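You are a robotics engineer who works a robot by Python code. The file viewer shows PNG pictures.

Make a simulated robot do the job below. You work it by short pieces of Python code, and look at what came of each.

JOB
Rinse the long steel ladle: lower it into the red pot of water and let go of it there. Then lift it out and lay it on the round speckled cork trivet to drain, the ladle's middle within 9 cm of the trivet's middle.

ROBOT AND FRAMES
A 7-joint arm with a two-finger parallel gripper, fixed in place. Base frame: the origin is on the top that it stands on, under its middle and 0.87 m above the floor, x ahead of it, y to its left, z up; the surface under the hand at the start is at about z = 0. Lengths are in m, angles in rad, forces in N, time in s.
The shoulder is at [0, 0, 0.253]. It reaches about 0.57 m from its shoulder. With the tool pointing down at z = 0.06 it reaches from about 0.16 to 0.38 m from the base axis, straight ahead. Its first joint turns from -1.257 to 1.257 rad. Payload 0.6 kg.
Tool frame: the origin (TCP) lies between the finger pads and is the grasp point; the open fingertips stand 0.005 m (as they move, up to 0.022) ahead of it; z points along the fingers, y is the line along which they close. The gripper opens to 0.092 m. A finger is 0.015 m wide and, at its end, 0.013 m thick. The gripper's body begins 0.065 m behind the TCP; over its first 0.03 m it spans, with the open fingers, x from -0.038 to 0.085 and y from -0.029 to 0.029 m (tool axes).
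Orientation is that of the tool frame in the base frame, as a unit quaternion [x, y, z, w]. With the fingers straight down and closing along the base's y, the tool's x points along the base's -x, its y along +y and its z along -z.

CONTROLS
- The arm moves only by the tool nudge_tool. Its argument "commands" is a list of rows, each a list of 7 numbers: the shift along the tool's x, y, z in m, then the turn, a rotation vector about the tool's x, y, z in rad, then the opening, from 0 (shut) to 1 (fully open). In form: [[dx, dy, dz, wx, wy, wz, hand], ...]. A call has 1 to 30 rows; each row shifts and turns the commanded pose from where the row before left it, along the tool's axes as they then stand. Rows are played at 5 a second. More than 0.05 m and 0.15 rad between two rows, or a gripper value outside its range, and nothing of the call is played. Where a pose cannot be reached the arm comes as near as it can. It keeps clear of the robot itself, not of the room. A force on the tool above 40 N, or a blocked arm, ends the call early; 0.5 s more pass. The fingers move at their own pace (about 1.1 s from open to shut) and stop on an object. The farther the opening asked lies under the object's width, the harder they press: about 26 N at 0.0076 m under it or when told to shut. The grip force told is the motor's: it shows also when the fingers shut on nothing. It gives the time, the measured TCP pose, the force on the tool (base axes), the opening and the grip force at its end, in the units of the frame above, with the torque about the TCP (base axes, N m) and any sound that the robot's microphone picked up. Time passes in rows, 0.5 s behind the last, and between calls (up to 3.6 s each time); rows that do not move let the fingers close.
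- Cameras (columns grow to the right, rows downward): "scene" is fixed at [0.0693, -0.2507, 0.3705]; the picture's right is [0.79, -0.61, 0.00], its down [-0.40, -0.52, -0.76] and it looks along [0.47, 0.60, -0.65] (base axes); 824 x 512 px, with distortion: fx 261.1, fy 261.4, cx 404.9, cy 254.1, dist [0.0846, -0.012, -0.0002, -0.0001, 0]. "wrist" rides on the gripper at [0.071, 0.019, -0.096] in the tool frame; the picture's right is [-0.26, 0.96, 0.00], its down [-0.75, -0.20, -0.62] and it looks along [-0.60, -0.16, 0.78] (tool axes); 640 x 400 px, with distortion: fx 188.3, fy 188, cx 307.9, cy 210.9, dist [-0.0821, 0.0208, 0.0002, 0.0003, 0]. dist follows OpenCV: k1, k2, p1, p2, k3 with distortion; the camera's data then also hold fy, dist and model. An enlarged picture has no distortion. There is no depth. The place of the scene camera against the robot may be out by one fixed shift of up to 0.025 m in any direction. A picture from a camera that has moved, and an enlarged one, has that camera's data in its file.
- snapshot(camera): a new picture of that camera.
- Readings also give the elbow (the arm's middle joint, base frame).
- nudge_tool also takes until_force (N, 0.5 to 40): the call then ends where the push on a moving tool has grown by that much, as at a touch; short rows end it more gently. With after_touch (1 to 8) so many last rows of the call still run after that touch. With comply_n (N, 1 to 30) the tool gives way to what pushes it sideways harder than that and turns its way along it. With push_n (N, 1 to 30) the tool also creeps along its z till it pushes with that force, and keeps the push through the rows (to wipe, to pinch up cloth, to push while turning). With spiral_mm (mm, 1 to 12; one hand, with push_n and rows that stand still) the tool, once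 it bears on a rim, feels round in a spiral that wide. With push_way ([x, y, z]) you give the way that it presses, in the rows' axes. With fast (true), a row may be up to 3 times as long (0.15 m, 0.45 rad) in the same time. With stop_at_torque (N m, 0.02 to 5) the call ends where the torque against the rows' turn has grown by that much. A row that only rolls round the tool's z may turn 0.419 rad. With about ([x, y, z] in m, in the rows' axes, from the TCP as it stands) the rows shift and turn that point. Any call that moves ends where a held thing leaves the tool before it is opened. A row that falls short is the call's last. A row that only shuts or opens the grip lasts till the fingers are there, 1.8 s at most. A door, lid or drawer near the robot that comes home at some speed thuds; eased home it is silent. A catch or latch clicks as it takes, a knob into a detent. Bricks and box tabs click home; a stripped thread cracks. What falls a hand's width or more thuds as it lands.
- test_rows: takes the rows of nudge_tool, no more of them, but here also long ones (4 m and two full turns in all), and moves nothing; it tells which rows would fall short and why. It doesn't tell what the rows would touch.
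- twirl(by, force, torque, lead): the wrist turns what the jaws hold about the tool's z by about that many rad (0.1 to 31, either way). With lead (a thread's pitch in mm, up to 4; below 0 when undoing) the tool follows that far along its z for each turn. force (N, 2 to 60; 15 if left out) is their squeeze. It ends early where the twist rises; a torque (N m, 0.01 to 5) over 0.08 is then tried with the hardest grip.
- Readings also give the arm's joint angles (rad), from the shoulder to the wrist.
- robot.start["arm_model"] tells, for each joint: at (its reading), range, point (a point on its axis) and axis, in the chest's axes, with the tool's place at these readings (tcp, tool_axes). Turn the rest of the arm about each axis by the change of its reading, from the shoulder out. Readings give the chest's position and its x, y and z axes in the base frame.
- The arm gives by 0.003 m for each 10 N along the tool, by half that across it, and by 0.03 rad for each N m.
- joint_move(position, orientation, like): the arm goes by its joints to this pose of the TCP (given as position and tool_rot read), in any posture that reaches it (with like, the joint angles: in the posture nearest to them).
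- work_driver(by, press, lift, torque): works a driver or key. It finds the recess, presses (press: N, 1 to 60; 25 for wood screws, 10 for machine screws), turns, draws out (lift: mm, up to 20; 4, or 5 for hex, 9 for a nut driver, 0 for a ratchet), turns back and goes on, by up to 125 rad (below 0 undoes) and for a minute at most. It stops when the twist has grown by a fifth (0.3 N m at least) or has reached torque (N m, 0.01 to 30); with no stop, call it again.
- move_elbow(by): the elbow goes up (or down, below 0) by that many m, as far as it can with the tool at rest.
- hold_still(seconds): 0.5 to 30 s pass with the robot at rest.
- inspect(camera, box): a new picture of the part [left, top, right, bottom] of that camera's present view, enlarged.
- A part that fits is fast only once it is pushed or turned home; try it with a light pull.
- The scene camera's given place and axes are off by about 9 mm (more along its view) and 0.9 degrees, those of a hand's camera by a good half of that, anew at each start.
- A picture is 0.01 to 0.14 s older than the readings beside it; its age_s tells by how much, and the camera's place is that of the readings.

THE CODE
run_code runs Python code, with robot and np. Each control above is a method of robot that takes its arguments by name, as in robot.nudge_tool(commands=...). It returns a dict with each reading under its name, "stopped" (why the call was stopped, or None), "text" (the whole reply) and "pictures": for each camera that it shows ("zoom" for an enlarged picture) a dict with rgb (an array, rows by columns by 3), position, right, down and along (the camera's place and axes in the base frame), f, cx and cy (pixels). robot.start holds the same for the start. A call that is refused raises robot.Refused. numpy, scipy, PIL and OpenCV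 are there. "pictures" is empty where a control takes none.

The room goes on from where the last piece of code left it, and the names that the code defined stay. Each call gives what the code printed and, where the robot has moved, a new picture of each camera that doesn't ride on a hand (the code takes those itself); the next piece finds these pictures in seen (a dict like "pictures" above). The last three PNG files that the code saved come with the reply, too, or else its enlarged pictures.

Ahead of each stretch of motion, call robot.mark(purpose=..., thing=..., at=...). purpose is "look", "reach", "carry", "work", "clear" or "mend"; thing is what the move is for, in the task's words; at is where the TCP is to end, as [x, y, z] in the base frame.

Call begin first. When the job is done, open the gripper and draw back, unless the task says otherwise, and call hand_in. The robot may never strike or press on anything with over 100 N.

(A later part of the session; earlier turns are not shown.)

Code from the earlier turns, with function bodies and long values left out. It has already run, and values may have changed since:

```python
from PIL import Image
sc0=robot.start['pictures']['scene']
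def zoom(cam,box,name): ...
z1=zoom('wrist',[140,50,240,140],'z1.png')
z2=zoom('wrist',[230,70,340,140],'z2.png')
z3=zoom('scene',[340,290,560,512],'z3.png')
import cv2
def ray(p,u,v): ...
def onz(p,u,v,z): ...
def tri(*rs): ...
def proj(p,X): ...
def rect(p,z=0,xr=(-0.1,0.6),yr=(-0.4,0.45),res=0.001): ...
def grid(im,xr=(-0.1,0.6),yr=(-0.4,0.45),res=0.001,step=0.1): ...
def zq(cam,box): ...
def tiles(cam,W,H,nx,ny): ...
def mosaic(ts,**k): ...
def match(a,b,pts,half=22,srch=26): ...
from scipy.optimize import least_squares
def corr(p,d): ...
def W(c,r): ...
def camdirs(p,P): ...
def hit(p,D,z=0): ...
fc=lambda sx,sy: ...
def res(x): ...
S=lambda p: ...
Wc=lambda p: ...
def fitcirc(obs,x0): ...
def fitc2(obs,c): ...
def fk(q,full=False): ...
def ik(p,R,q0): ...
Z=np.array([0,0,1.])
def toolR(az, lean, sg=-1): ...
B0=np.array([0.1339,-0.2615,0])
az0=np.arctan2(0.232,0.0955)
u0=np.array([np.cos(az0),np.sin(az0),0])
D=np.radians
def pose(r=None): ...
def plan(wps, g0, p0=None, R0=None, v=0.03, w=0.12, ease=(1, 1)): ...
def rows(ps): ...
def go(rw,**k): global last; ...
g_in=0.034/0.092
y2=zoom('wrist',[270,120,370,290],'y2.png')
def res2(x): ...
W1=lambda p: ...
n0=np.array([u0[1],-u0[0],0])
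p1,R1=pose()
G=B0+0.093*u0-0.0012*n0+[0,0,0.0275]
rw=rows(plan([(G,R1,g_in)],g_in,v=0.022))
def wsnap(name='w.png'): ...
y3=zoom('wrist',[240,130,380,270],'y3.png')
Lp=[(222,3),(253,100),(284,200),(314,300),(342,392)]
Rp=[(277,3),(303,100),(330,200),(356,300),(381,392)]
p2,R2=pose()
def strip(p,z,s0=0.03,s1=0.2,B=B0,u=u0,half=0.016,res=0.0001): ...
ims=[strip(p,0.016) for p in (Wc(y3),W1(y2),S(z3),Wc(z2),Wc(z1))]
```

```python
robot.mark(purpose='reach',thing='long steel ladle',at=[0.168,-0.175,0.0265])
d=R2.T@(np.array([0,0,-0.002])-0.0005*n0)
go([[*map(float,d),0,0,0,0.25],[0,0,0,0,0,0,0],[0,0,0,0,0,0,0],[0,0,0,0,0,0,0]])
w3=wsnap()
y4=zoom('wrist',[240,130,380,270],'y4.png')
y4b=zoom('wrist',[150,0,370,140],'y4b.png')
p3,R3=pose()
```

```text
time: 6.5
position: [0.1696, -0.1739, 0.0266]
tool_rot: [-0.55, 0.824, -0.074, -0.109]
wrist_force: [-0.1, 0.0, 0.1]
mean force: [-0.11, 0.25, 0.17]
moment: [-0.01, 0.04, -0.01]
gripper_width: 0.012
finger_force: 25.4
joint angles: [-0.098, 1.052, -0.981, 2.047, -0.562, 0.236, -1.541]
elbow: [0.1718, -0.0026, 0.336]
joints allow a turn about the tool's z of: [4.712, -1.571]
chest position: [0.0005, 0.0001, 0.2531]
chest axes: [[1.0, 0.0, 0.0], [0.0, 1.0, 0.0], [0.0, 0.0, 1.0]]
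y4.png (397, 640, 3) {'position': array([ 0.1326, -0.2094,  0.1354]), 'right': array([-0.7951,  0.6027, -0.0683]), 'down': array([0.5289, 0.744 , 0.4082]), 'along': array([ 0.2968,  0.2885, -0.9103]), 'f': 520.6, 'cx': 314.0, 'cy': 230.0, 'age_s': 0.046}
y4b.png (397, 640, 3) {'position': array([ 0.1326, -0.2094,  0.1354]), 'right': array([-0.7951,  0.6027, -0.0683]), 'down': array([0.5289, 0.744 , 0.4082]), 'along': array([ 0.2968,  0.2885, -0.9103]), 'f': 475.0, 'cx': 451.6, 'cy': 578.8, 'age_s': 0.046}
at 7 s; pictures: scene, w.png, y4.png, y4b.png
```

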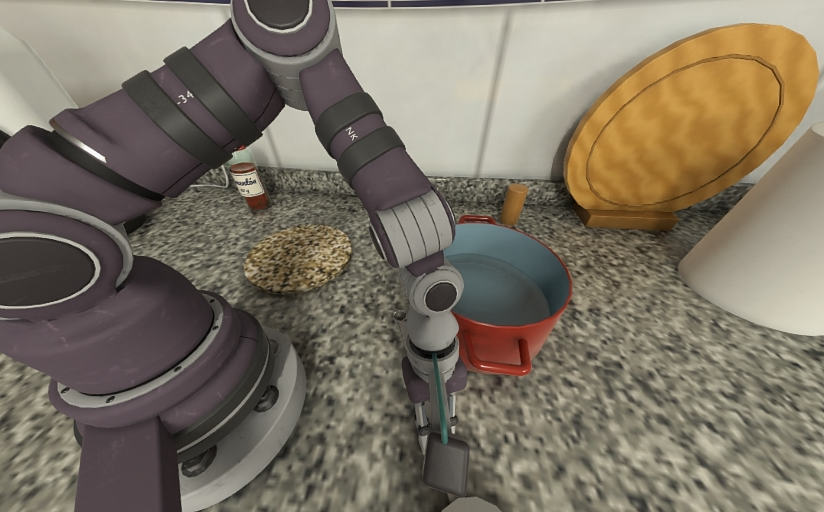

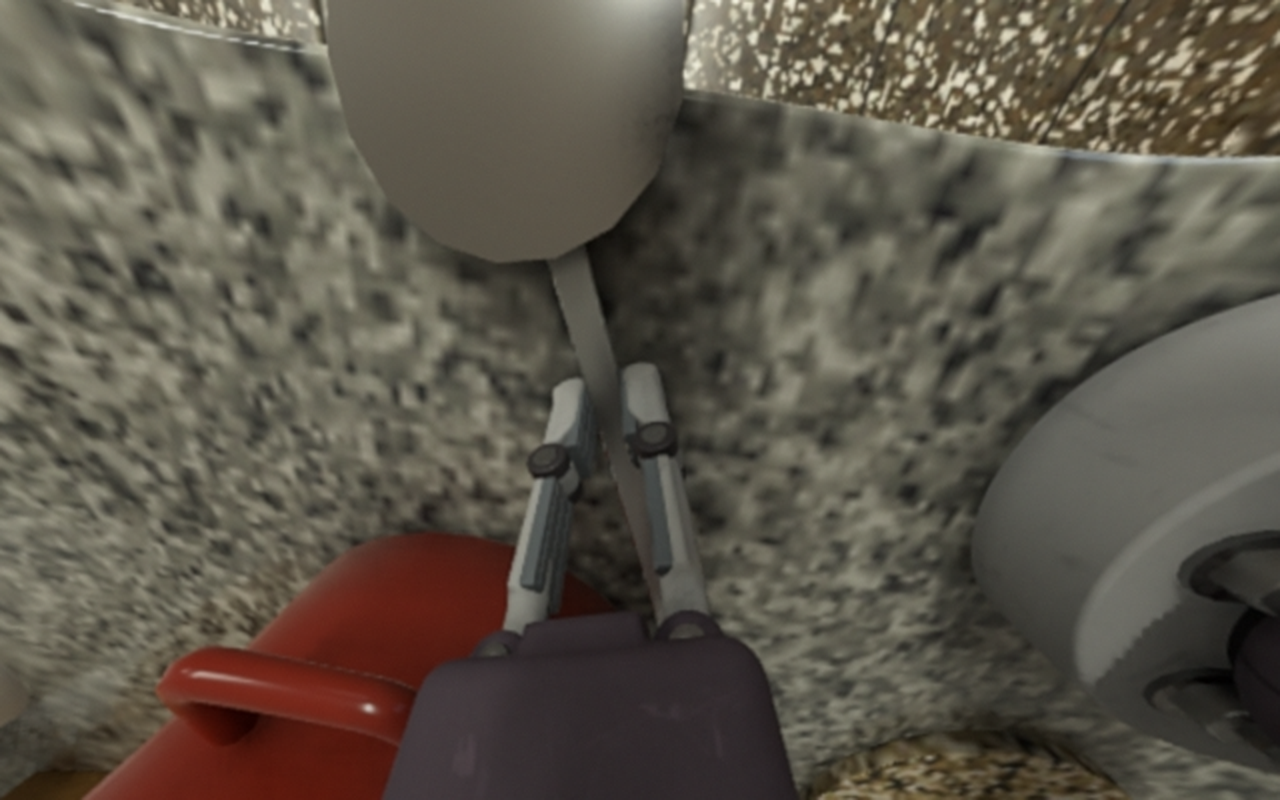

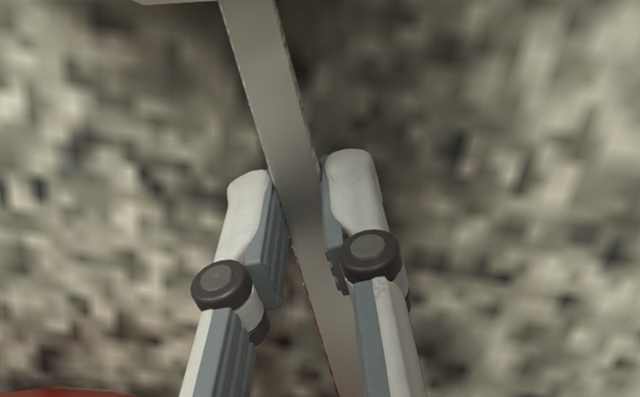

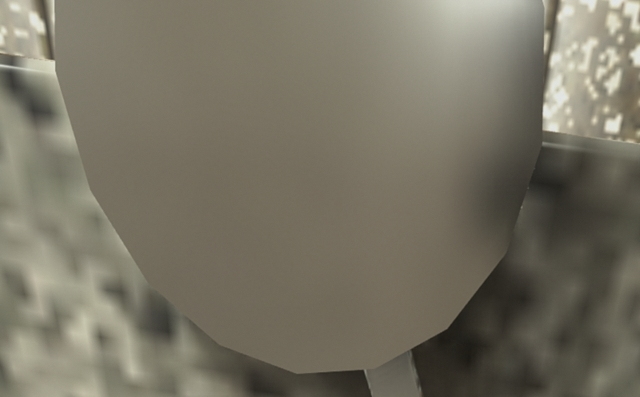

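```python
def Rl(az,th):
    u=np.array([np.cos(az),np.sin(az),0]);s=u*np.cos(th)+Z*np.sin(th);h=-u*np.sin(th)+Z*np.cos(th)
    return np.stack([s,np.cross(h,s),h],1)
B1=B0-0.0012*n0
gp=Rl(az0,0).T@(np.array([0.1685,-0.1747,0.0264])-B1);gR=Rl(az0,0).T@R3
print(gp)
def tcp_for(o,az,th): return o+Rl(az,th)@gp,Rl(az,th)@gR
POT=np.array([0.3327,-0.0922,0])
pin,Rin=tcp_for(POT-0.032*u0+[0,0,0.015],az0,D(33))
robot.mark(purpose='carry',thing='long steel ladle',at=[float(x) for x in pin])
rw=rows(plan([(p3+[0,0,0.05]-0.002*n0,R3,0),(p3+[0,0,0.14]-0.002*n0,Rl(az0,D(6))@gR,0)],0,v=0.022))
print(len(rw),robot.test_rows(commands=rw)['text'])
go(rw)
w4=wsnap()
y5b=zoom('wrist',[150,0,370,140],'y4b.png')
```

```text
[ 0.0934 -0.0002  0.0264]
9 every row is in reach
time: 8.8
position: [0.1677, -0.1741, 0.1662]
tool_rot: [-0.553, 0.829, -0.044, -0.067]
wrist_force: [-0.2, -0.3, -0.7]
moment: [0.05, -0.03, 0.0]
gripper_width: 0.012
finger_force: 26.3
joint angles: [-0.274, 0.52, -1.372, 1.929, -0.634, 0.892, -1.679]
elbow: [0.102, 0.0032, 0.4154]
joints allow a turn about the tool's z of: [4.887, -1.571]
chest position: [0.0005, 0.0001, 0.2531]
chest axes: [[1.0, 0.0, 0.0], [0.0, 1.0, 0.0], [0.0, 0.0, 1.0]]
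y4b.png (397, 640, 3) {'position': array([ 0.1272, -0.2183,  0.2709]), 'right': array([-0.7915,  0.6099, -0.0408]), 'down': array([0.5134, 0.6994, 0.4973]), 'along': array([ 0.3318,  0.3726, -0.8667]), 'f': 475.0, 'cx': 451.6, 'cy': 578.8, 'age_s': 0.027}
at 9 s; pictures: scene, w.png, y4b.png
```

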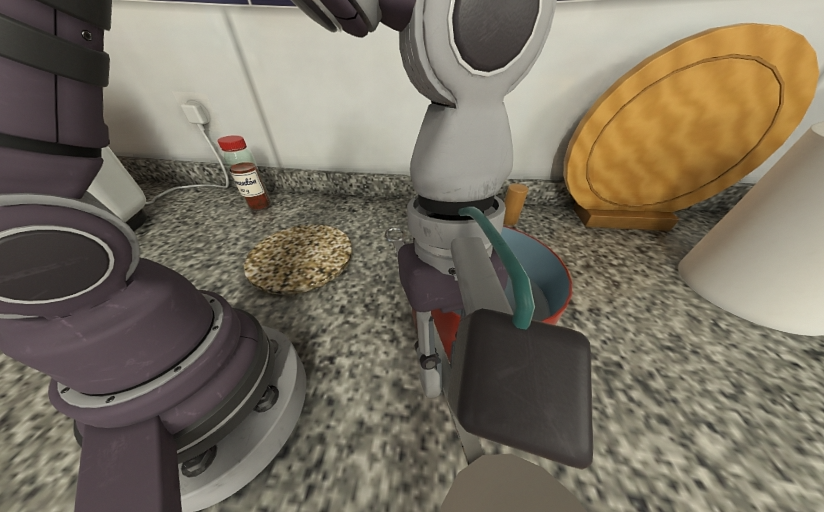

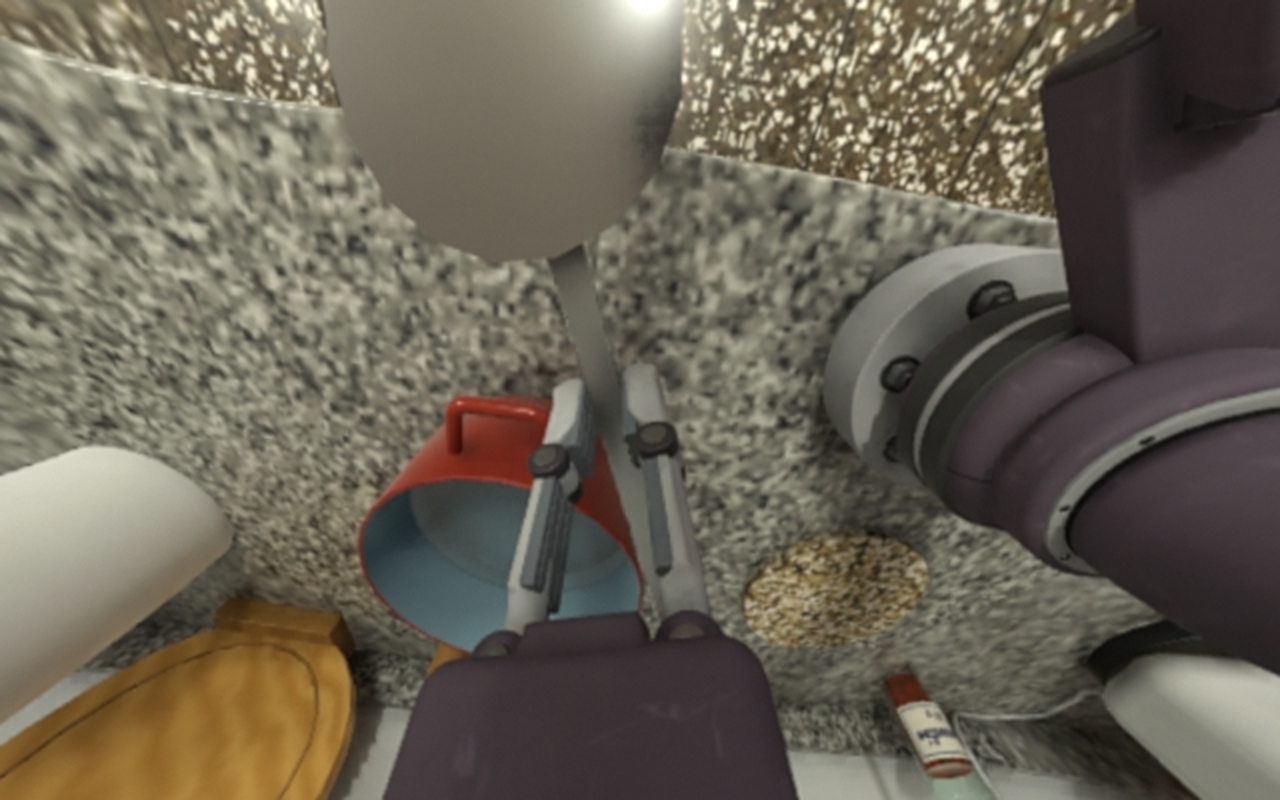

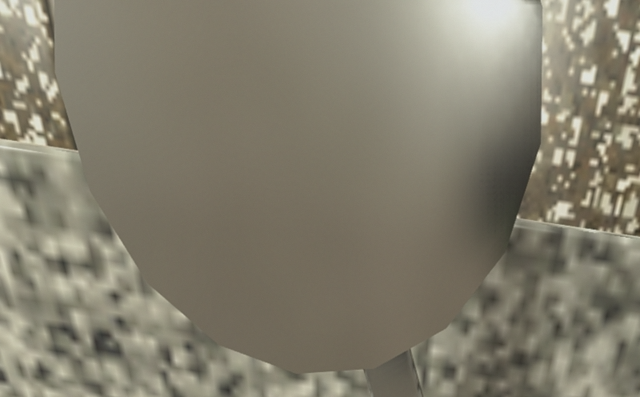

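```python
p4,R4=pose()
o_now=p4-Rl(az0,D(6))@gp
o_ab=POT-0.030*u0+[0,0,0.15]
o_mid=(o_now*0.6+o_ab*0.4);o_mid[2]=0.15
ps=plan([(*tcp_for(o_mid,az0,D(16)),0),(*tcp_for(o_ab,az0,D(33)),0)],0,v=0.028)
for p,R,g in ps:
    L=R@gR.T;o=p-L@gp;print(p,o+L@[-.042,0,0])
rw=rows(ps);print(len(rw),robot.test_rows(commands=rw)['text'])
go(rw)
w5=wsnap()
p5,R5=pose()
uv=proj(S(sc0),o_ab)[0];print(uv)
y6=zoom('scene',[int(uv[0]-70),int(uv[1]-70),int(uv[0]+70),int(uv[1]+40)],'y6.png')
```

```text
[ 0.1677 -0.1741  0.1662] [ 0.1171 -0.296   0.1259]
[ 0.1739 -0.1698  0.17  ] [ 0.1236 -0.2912  0.1278]
[ 0.1876 -0.1606  0.1779] [ 0.1379 -0.2807  0.1316]
[ 0.209  -0.1463  0.189 ] [ 0.1603 -0.2641  0.1361]
[ 0.2309 -0.1321  0.1981] [ 0.1834 -0.247   0.1383]
[ 0.2532 -0.1177  0.205 ] [ 0.2071 -0.2293  0.1381]
[ 0.276  -0.1034  0.2112] [ 0.2316 -0.2109  0.137 ]
[ 0.2992 -0.089   0.2165] [ 0.2567 -0.1919  0.135 ]
[ 0.3229 -0.0746  0.2206] [ 0.2826 -0.1721  0.1317]
[ 0.3385 -0.0652  0.2225] [ 0.2998 -0.1588  0.1287]
[ 0.3458 -0.0608  0.223 ] [ 0.3079 -0.1525  0.1271]
10 every row is in reach
time: 11.3
position: [0.3443, -0.0594, 0.2218]
tool_rot: [-0.549, 0.821, 0.086, 0.129]
wrist_force: [0.4, -0.4, -1.0]
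moment: [0.04, 0.01, -0.07]
gripper_width: 0.012
finger_force: 25.9
joint angles: [0.534, 0.942, 0.447, 0.567, -0.581, 1.655, -0.867]
elbow: [0.1497, -0.0767, 0.3474]
joints allow a turn about the tool's z of: [5.061, -2.269]
chest position: [0.0005, 0.0001, 0.2531]
chest axes: [[1.0, 0.0, 0.0], [0.0, 1.0, 0.0], [0.0, 0.0, 1.0]]
[507.198  254.3504]
y6.png (511, 824, 3) {'position': array([ 0.0694, -0.2507,  0.3705]), 'right': array([ 0.7895, -0.6137,  0.    ]), 'down': array([-0.4006, -0.5154, -0.7575]), 'along': array([ 0.4649,  0.5981, -0.6528]), 'f': 1221.1, 'cx': -52.5, 'cy': 325.2, 'age_s': 0.028}
at 11 s; pictures: scene, w.png, y6.png
```

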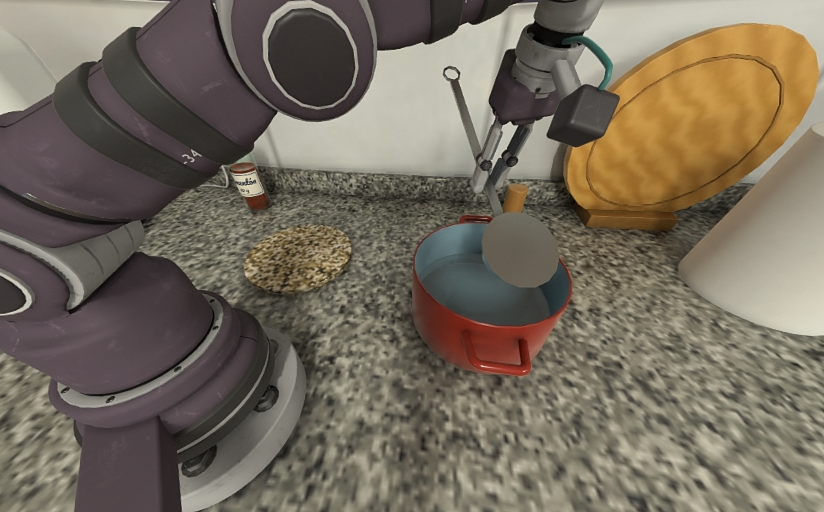

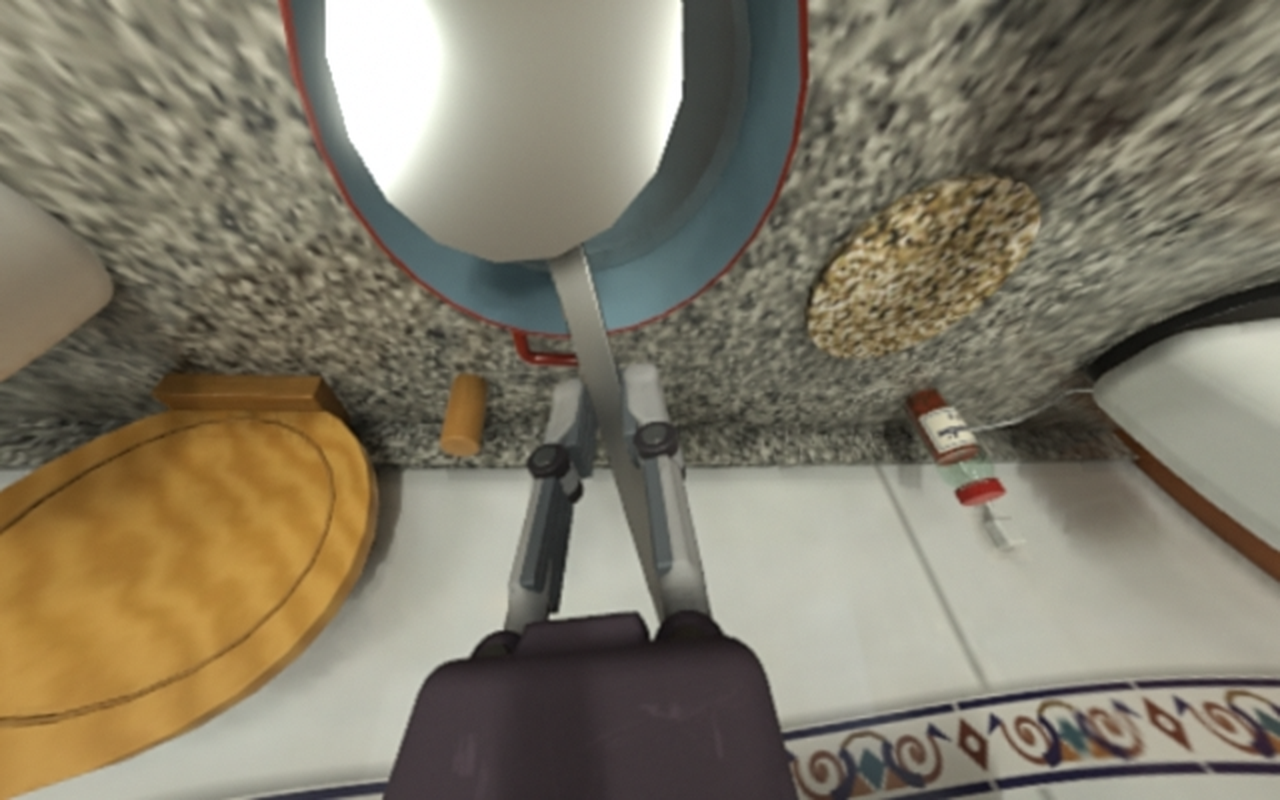

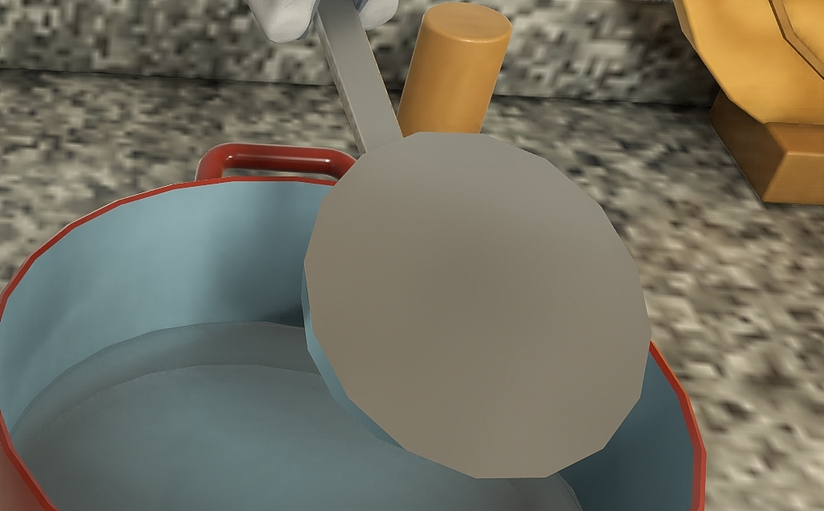

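```python
y7=zoom('scene',[420,55,570,295],'y7.png')
y8=zoom('scene',[430,60,500,150],'y8.png')
L5=R5@gR.T;o5=p5-L5@gp
def local_hit(p,u,v,L,o,axis,val):
    a,d=ray(p,u,v);a=L.T@(a-o);d=L.T@d;return a+d*(val-a[axis])/d[axis]
top=[(304,265),(323,201),(363,156),(420,131),(482,134),(546,158),(601,207),(637,268),(651,335),(641,398),(603,449),(545,477),(477,477),(406,449),(349,397),(313,332)]
P=np.array([local_hit(S(y6),u,v,L5,o5,2,0.029) for u,v in top]);f=least_squares(lambda c:np.hypot(P[:,0]-c[0],P[:,1]-c[1])-c[2],[0,0,.04]);print(f.x,f.fun.std())
for h in (0,0.007,0.014):
    P=np.array([local_hit(S(y6),u,v,L5,o5,2,h) for u,v in [(302,295),(307,348),(335,403),(385,440)]]);print(h,np.hypot(P[:,0]-f.x[0],P[:,1]-f.x[1]))
print('cam in ladle frame',L5.T@(S(y6)['position']-o5))
im=y8['rgb'].copy()
for X in [[0.2509,0,0.0128],[0.239,0.006,0.0128],[0.239,-0.006,0.0128],[0.239,0.006,0.0]]:
    u,v=proj(S(y8),o5+L5@X)[0];cv2.circle(im,(int(u),int(v)),2,(255,0,0),-1)
Image.fromarray(im).resize((1648,1022),Image.LANCZOS).save('y8.png')
```

```text
y7.png (511, 824, 3) {'position': array([ 0.0694, -0.2507,  0.3705]), 'right': array([ 0.7895, -0.6137,  0.    ]), 'down': array([-0.4006, -0.5154, -0.7575]), 'along': array([ 0.4649,  0.5981, -0.6528]), 'f': 576.1, 'cx': 219.2, 'cy': 420.9, 'age_s': 0.028}
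y8.png (511, 824, 3) {'position': array([ 0.0694, -0.2507,  0.3705]), 'right': array([ 0.7895, -0.6137,  0.    ]), 'down': array([-0.4006, -0.5154, -0.7575]), 'along': array([ 0.4649,  0.5981, -0.6528]), 'f': 1576.9, 'cx': 58.3, 'cy': 1124.8, 'age_s': 0.028}
[-0.0014 -0.001   0.0421] 0.00018572024927413657
0 [0.0307 0.0297 0.0298 0.0296]
0.007 [0.0332 0.0333 0.0336 0.0326]
0.014 [0.0361 0.037  0.0375 0.0359]
cam in ladle frame [-0.0503  0.1732  0.2735]
at 11 s; pictures: y7.png, y8.png
```

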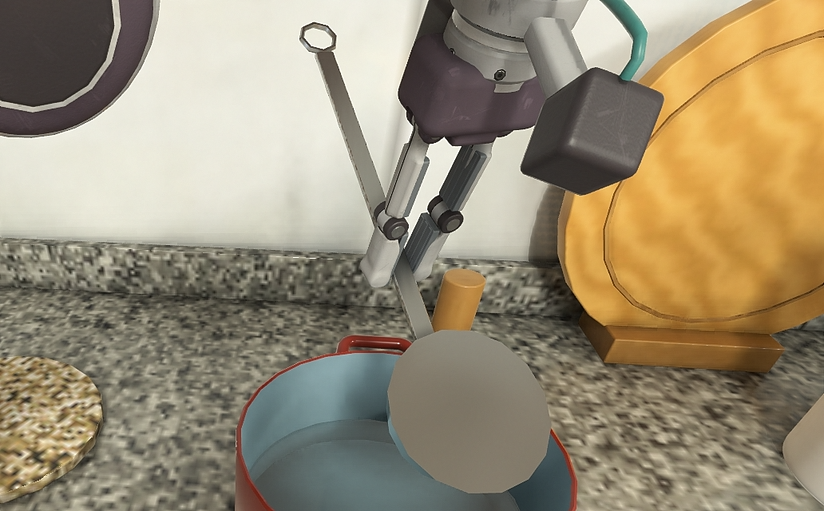

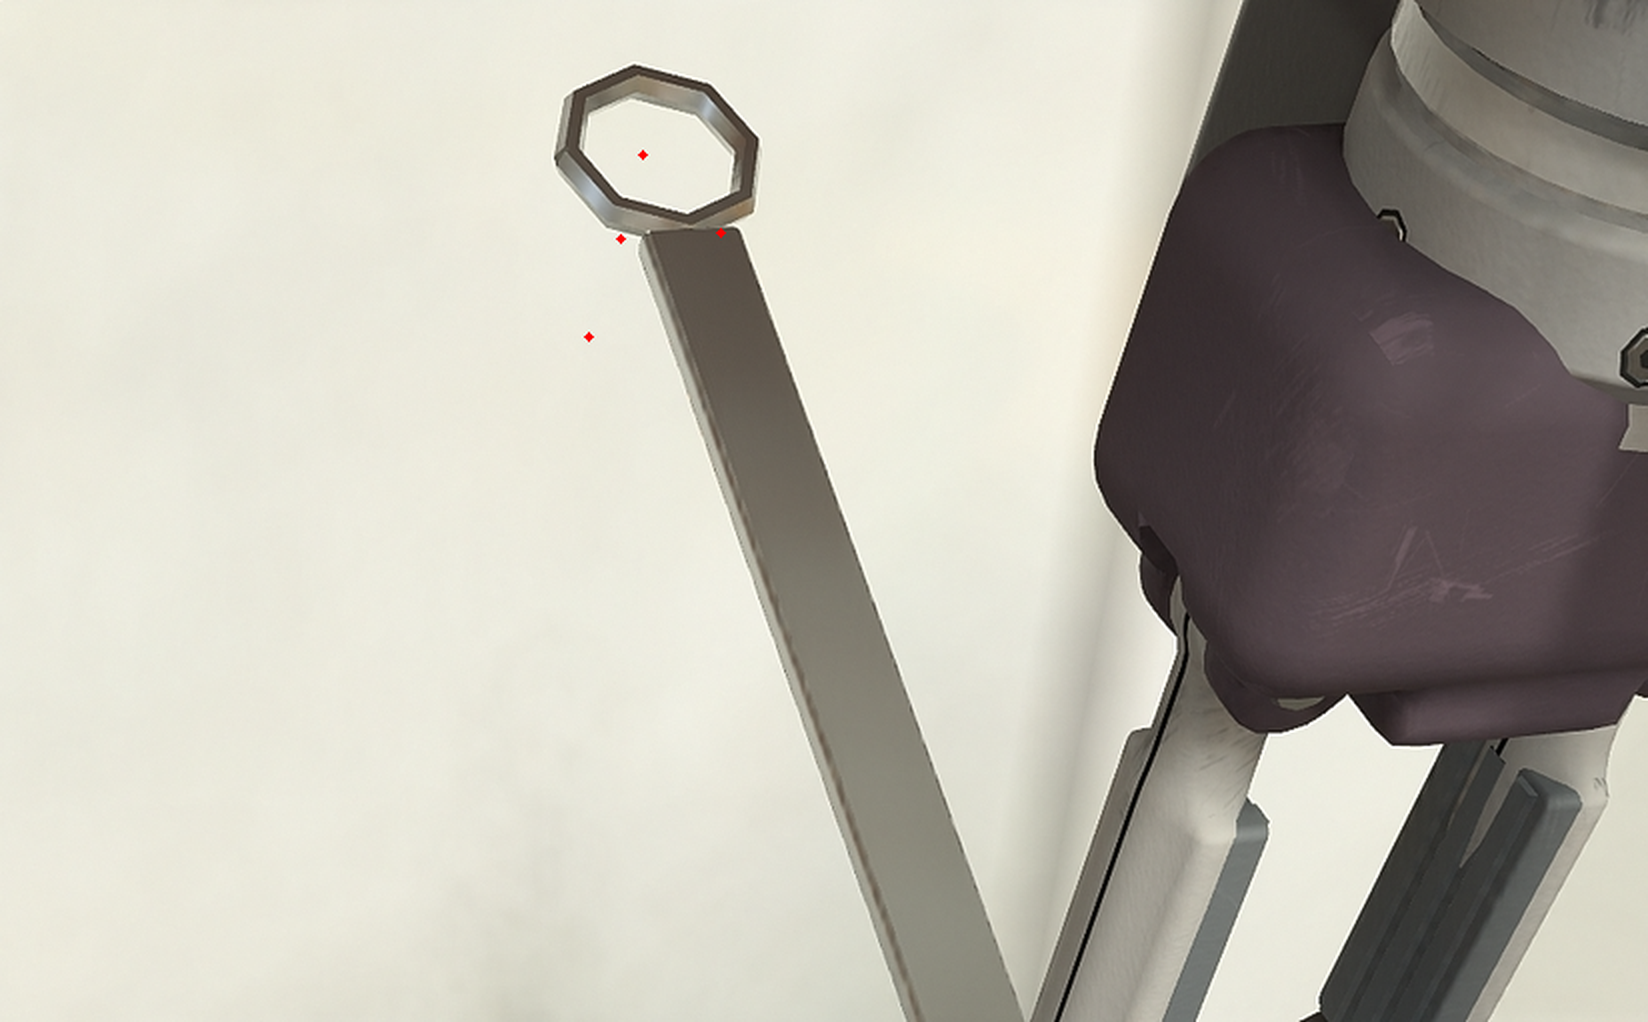

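```python
pin,Rin=tcp_for(POT-0.033*u0+[0,0,0.020],az0,D(31.2))
robot.mark(purpose='carry',thing='long steel ladle',at=[float(x) for x in pin])
ps=plan([(*tcp_for(POT-0.031*u0+[0,0,0.08],az0,D(32)),0),(*tcp_for(POT-0.033*u0+[0,0,0.041],az0,D(31.2)),0)],0,v=0.017)
rw=rows(ps);print(len(rw),robot.test_rows(commands=rw)['text'],ps[-1][0])
go(rw)
w6=wsnap()
y6=zoom('scene',[400,140,600,380],'y6.png')
```

```text
9 every row is in reach [ 0.3455 -0.0615  0.112 ]
time: 13.5
position: [0.3462, -0.0607, 0.1125]
tool_rot: [-0.551, 0.823, 0.078, 0.118]
wrist_force: [0.2, 0.4, -0.6]
moment: [0.05, 0.0, 0.01]
gripper_width: 0.012
finger_force: 26.6
joint angles: [0.372, 0.988, -0.115, 0.981, -0.815, 1.035, -0.876]
elbow: [0.1559, -0.0633, 0.3405]
joints allow a turn about the tool's z of: [5.76, -2.793]
chest position: [0.0005, 0.0001, 0.2531]
chest axes: [[1.0, 0.0, 0.0], [0.0, 1.0, 0.0], [0.0, 0.0, 1.0]]
y6.png (511, 824, 3) {'position': array([ 0.0694, -0.2507,  0.3705]), 'right': array([ 0.7895, -0.6137,  0.    ]), 'down': array([-0.4006, -0.5154, -0.7575]), 'along': array([ 0.4649,  0.5981, -0.6528]), 'f': 565.9, 'cx': 214.0, 'cy': 243.1, 'age_s': 0.026}
at 13 s; pictures: scene, w.png, y6.png
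```

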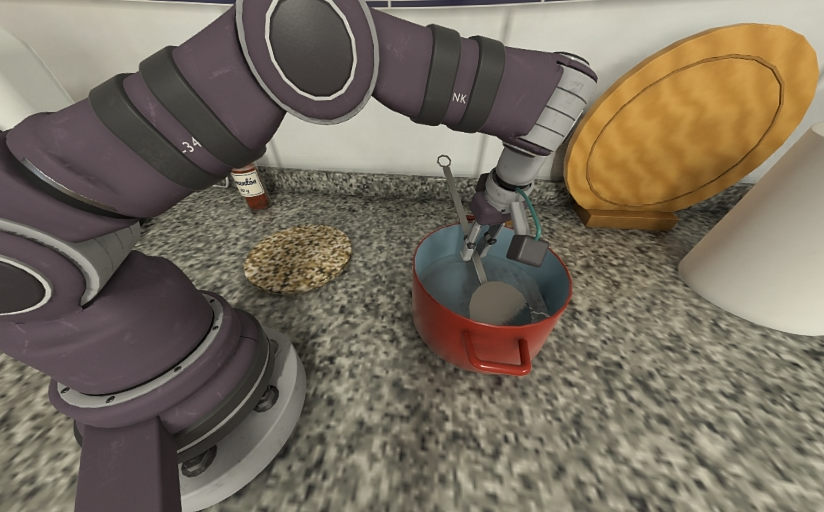

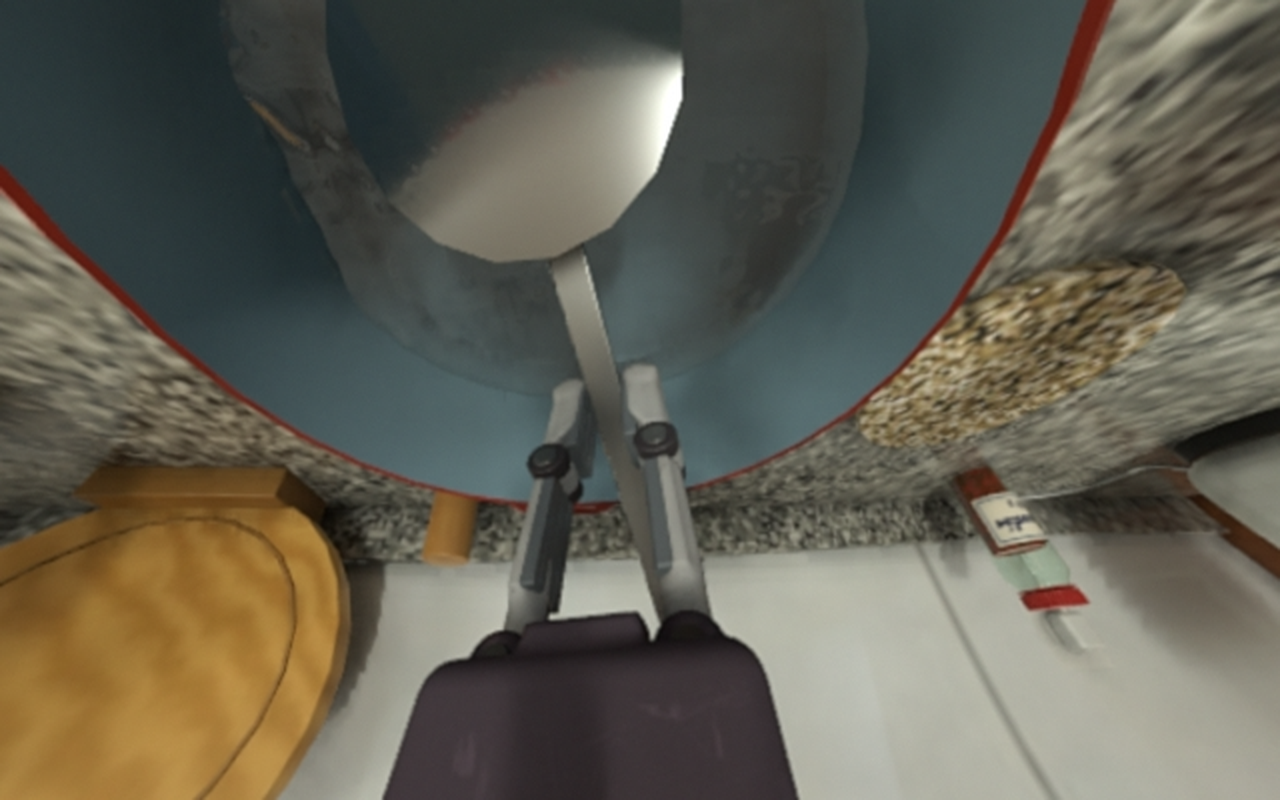

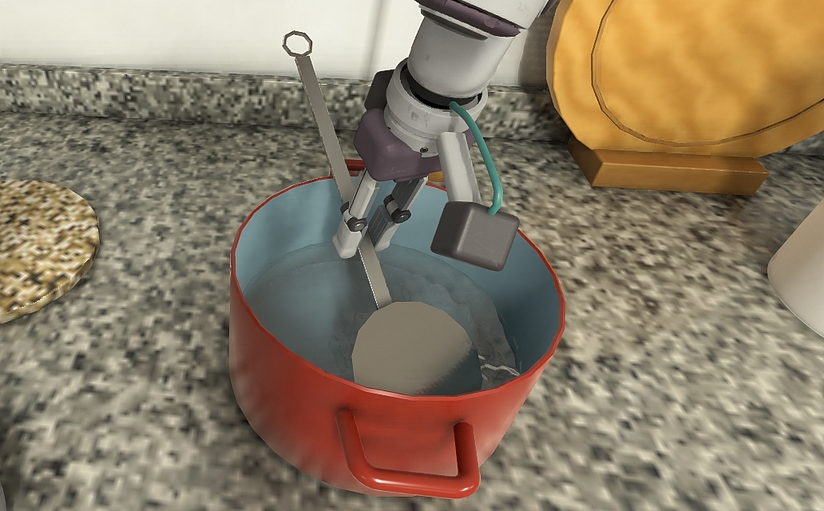

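```python
p6,R6=pose()
steps=[0.004,0.004,0.004,0.003]+[0.0015]*9
rw=[[*map(float,R6.T@[0,0,-s]),0,0,0,0] for s in steps]
go(rw,until_force=1.2)
w7=wsnap()
y6=zoom('scene',[400,140,600,380],'y6.png')
y5b=zoom('wrist',[150,0,370,140],'y4b.png')
p7,R7=pose();L7=R7@gR.T;o7=p7-L7@gp;print(o7,o7+L7@[-.03,0,0])
```

```text
time: 16.7
position: [0.3452, -0.0622, 0.0889]
tool_rot: [-0.551, 0.823, 0.078, 0.118]
wrist_force: [-0.2, -0.1, -0.1]
moment: [0.11, 0.0, 0.02]
gripper_width: 0.012
finger_force: 25.8
joint angles: [0.34, 1.038, -0.175, 1.018, -0.796, 0.941, -0.92]
elbow: [0.1646, -0.0615, 0.3293]
joints allow a turn about the tool's z of: [5.76, -2.793]
chest position: [0.0005, 0.0001, 0.2531]
chest axes: [[1.0, 0.0, 0.0], [0.0, 1.0, 0.0], [0.0, 0.0, 1.0]]
stopped in row 13: the force on the tool changed by as much as was asked; the commanded pose now lies on the row's line, as far along as the tool got
y6.png (511, 824, 3) {'position': array([ 0.0694, -0.2507,  0.3705]), 'right': array([ 0.7895, -0.6137,  0.    ]), 'down': array([-0.4006, -0.5154, -0.7575]), 'along': array([ 0.4649,  0.5981, -0.6528]), 'f': 565.9, 'cx': 214.0, 'cy': 243.1, 'age_s': 0.054}
y4b.png (397, 640, 3) {'position': array([ 0.2898, -0.142 ,  0.1599]), 'right': array([-0.7953,  0.6021,  0.0705]), 'down': array([0.3958, 0.4276, 0.8126]), 'along': array([ 0.4591,  0.6742, -0.5785]), 'f': 475.0, 'cx': 451.6, 'cy': 578.8, 'age_s': 0.052}
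[ 0.3202 -0.1233  0.0177] [ 0.3106 -0.147   0.002 ]
at 17 s; pictures: scene, w.png, y6.png, y4b.png
```

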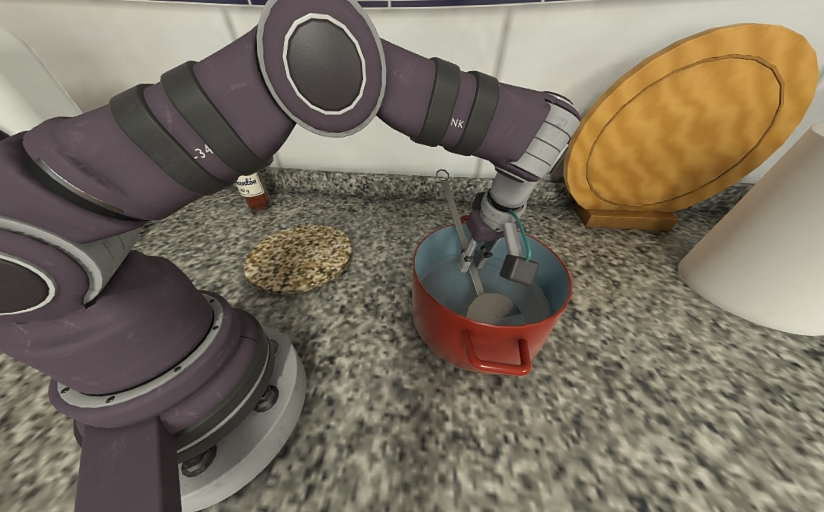

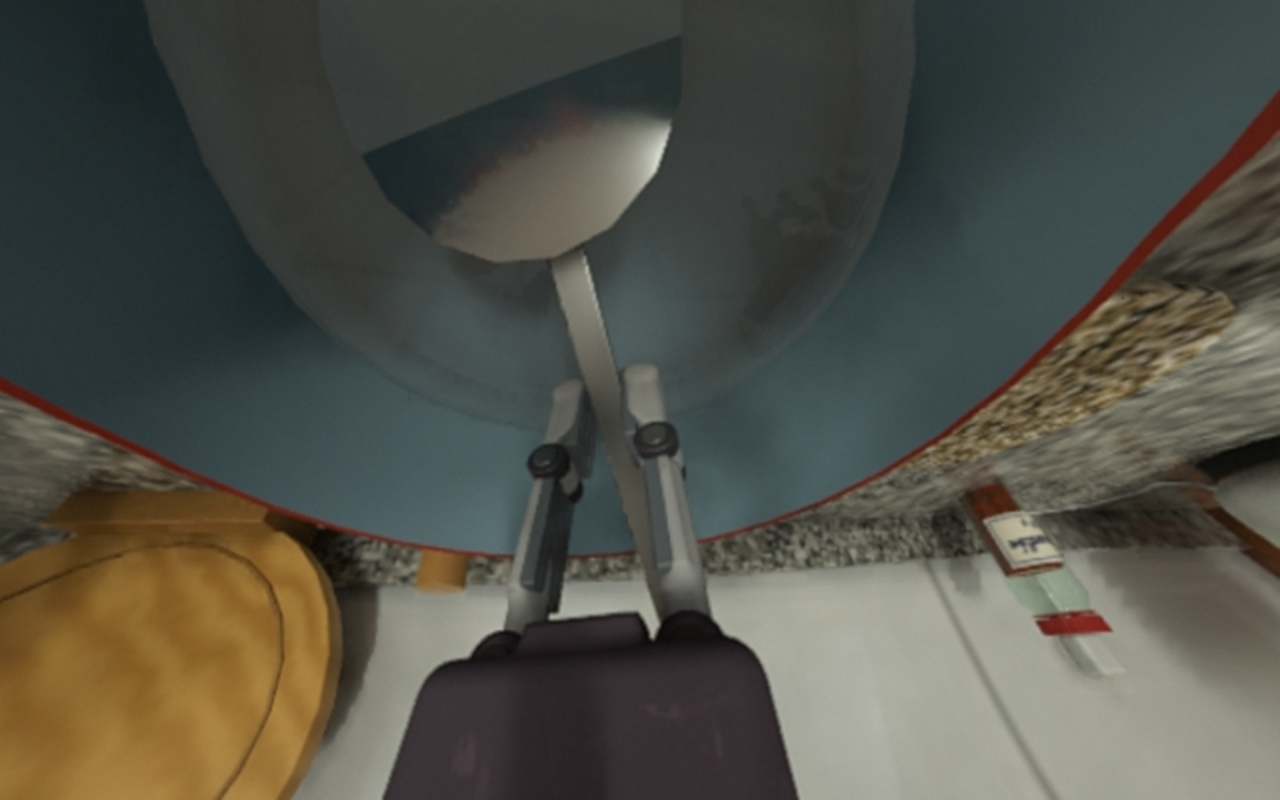

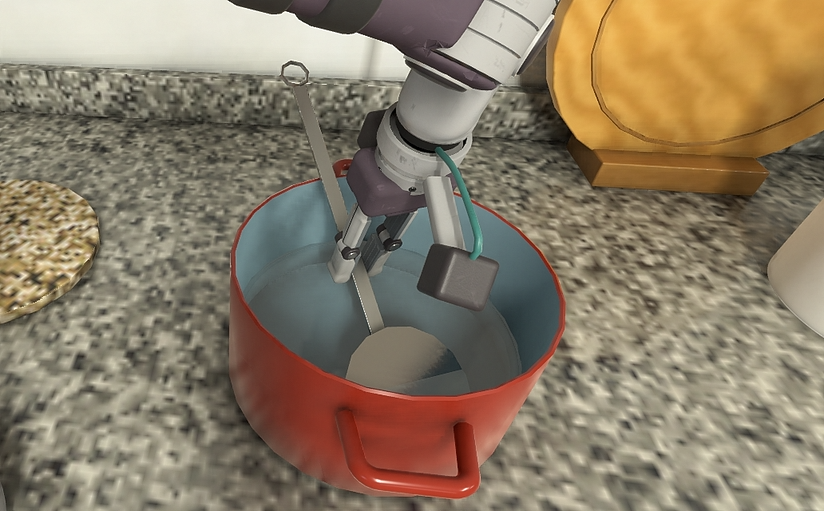

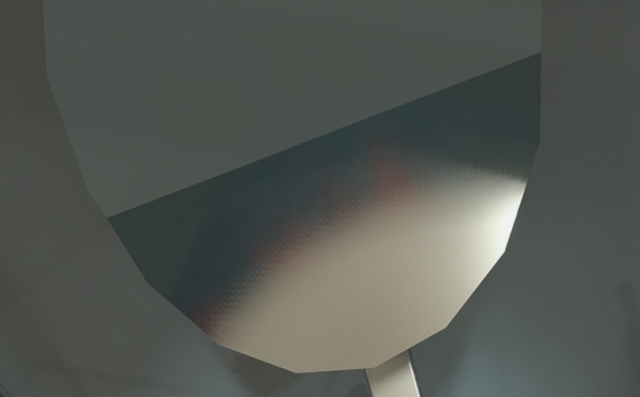

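```python
robot.mark(purpose='clear',thing='long steel ladle',at=[float(x) for x in p7])
g_rel=0.6
go([[0,0,0,0,0,0,g_rel]]*3)
w8=wsnap()
y6=zoom('scene',[400,140,600,380],'y6.png')
y9=zoom('wrist',[150,0,400,310],'y9.png')
```

```text
time: 18.2
position: [0.3452, -0.0622, 0.0888]
tool_rot: [-0.551, 0.823, 0.078, 0.119]
wrist_force: [0.1, -0.7, -0.5]
mean force: [0.12, -0.24, -0.1]
moment: [0.03, 0.0, 0.05]
gripper_width: 0.0553
finger_force: 0.3
joint angles: [0.34, 1.038, -0.175, 1.019, -0.798, 0.941, -0.92]
elbow: [0.1646, -0.0615, 0.3293]
joints allow a turn about the tool's z of: [5.76, -2.793]
chest position: [0.0005, 0.0001, 0.2531]
chest axes: [[1.0, 0.0, 0.0], [0.0, 1.0, 0.0], [0.0, 0.0, 1.0]]
y6.png (511, 824, 3) {'position': array([ 0.0694, -0.2507,  0.3705]), 'right': array([ 0.7895, -0.6137,  0.    ]), 'down': array([-0.4006, -0.5154, -0.7575]), 'along': array([ 0.4649,  0.5981, -0.6528]), 'f': 565.9, 'cx': 214.0, 'cy': 243.1, 'age_s': 0.036}
y9.png (397, 640, 3) {'position': array([ 0.2898, -0.1421,  0.1597]), 'right': array([-0.7953,  0.602 ,  0.0708]), 'down': array([0.3955, 0.4268, 0.8132]), 'along': array([ 0.4593,  0.6749, -0.5776]), 'f': 222.4, 'cx': 362.2, 'cy': 271.2, 'age_s': 0.034}
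at 18 s; pictures: scene, w.png, y6.png, y9.png
```

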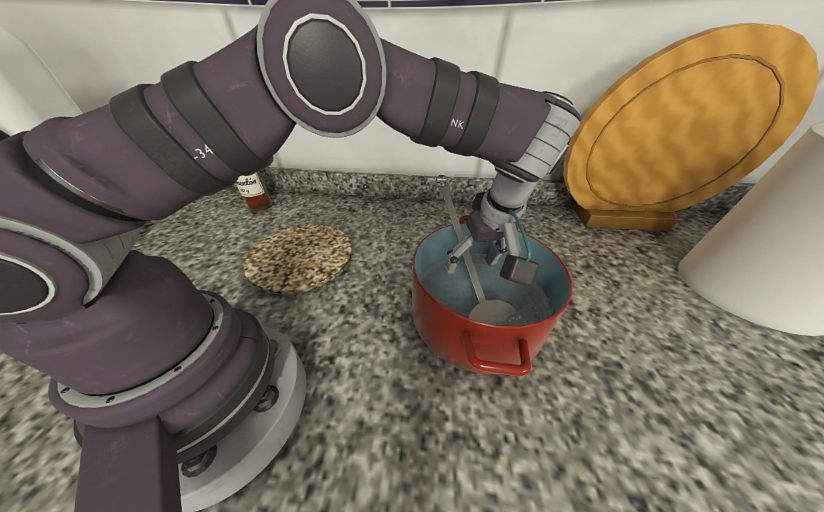

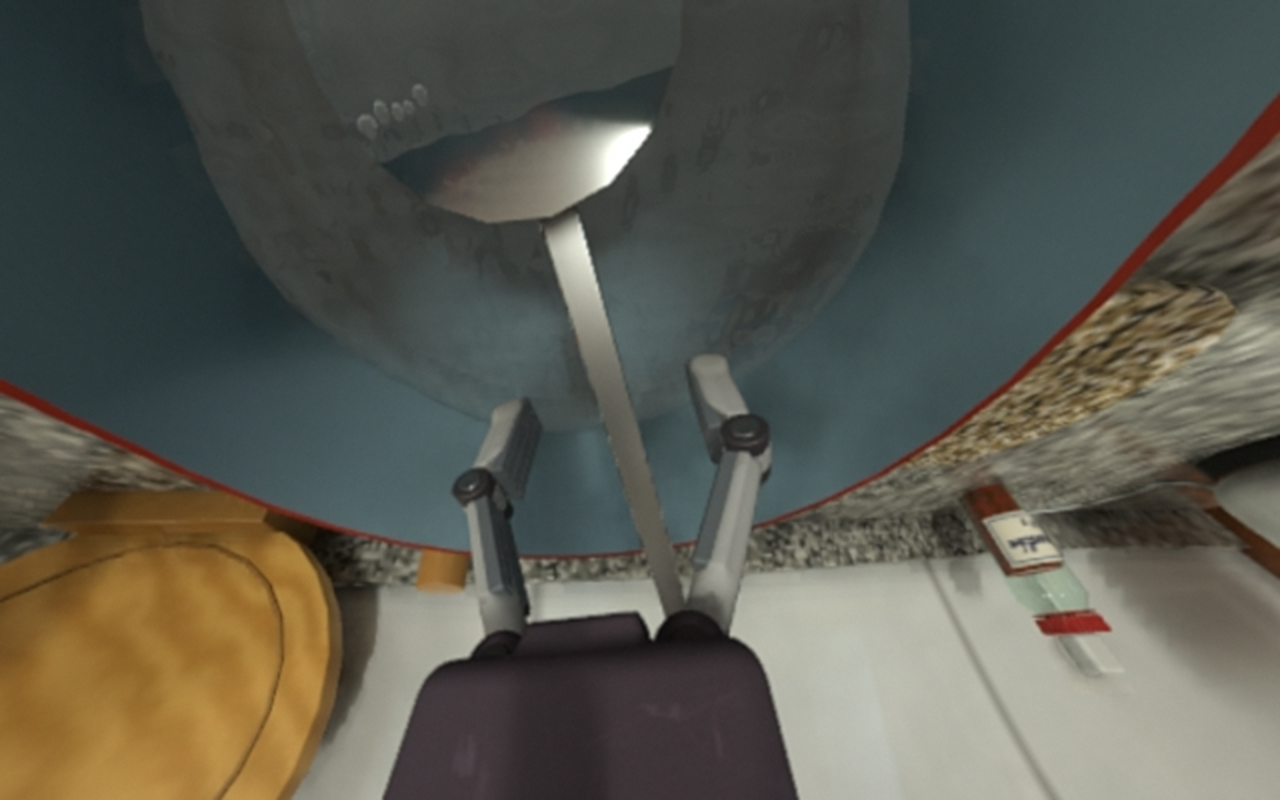

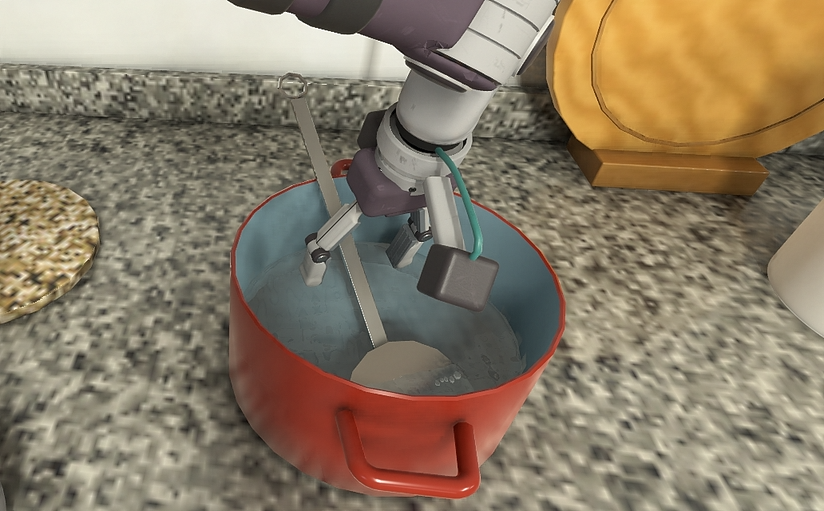

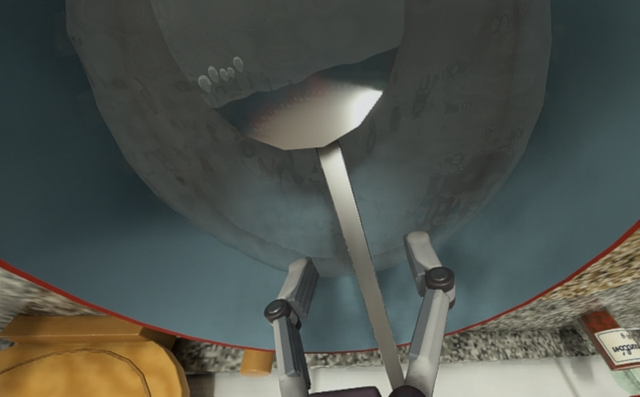

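```python
last=robot.hold_still(seconds=2.0);print(last['text'])
ya=zoom('scene',[420,160,540,330],'ya.png')
yb=zoom('wrist',[130,0,370,140],'yb.png')
yc=zoom('wrist',[220,100,400,310],'yc.png')
Image.fromarray(ya['rgb']).resize((1648,1022),Image.LANCZOS).save('ya.png')
```

```text
time: 20.2
position: [0.3452, -0.0622, 0.0888]
tool_rot: [-0.551, 0.823, 0.078, 0.119]
wrist_force: [0.3, 0.4, 0.3]
mean force: [-0.04, 0.09, -0.07]
moment: [-0.01, 0.02, 0.02]
gripper_width: 0.0553
finger_force: 0.0
joint angles: [0.34, 1.038, -0.175, 1.019, -0.798, 0.941, -0.92]
elbow: [0.1646, -0.0615, 0.3293]
chest position: [0.0005, 0.0001, 0.2531]
chest axes: [[1.0, 0.0, 0.0], [0.0, 1.0, 0.0], [0.0, 0.0, 1.0]]
ya.png (511, 824, 3) {'position': array([ 0.0694, -0.2507,  0.3705]), 'right': array([ 0.7895, -0.6137,  0.    ]), 'down': array([-0.4006, -0.5154, -0.7575]), 'along': array([ 0.4649,  0.5981, -0.6528]), 'f': 792.8, 'cx': 188.4, 'cy': 282.2, 'age_s': 0.035}
yb.png (397, 640, 3) {'position': array([ 0.2898, -0.1421,  0.1597]), 'right': array([-0.7953,  0.602 ,  0.0708]), 'down': array([0.3954, 0.4268, 0.8132]), 'along': array([ 0.4593,  0.6749, -0.5775]), 'f': 462.1, 'cx': 474.8, 'cy': 568.5, 'age_s': 0.033}
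yc.png (397, 640, 3) {'position': array([ 0.2898, -0.1421,  0.1597]), 'right': array([-0.7953,  0.602 ,  0.0708]), 'down': array([0.3954, 0.4268, 0.8132]), 'along': array([ 0.4593,  0.6749, -0.5775]), 'f': 340.5, 'cx': 315.9, 'cy': 210.0, 'age_s': 0.033}
at 20 s; pictures: scene, yb.png, yc.png, ya.png
```

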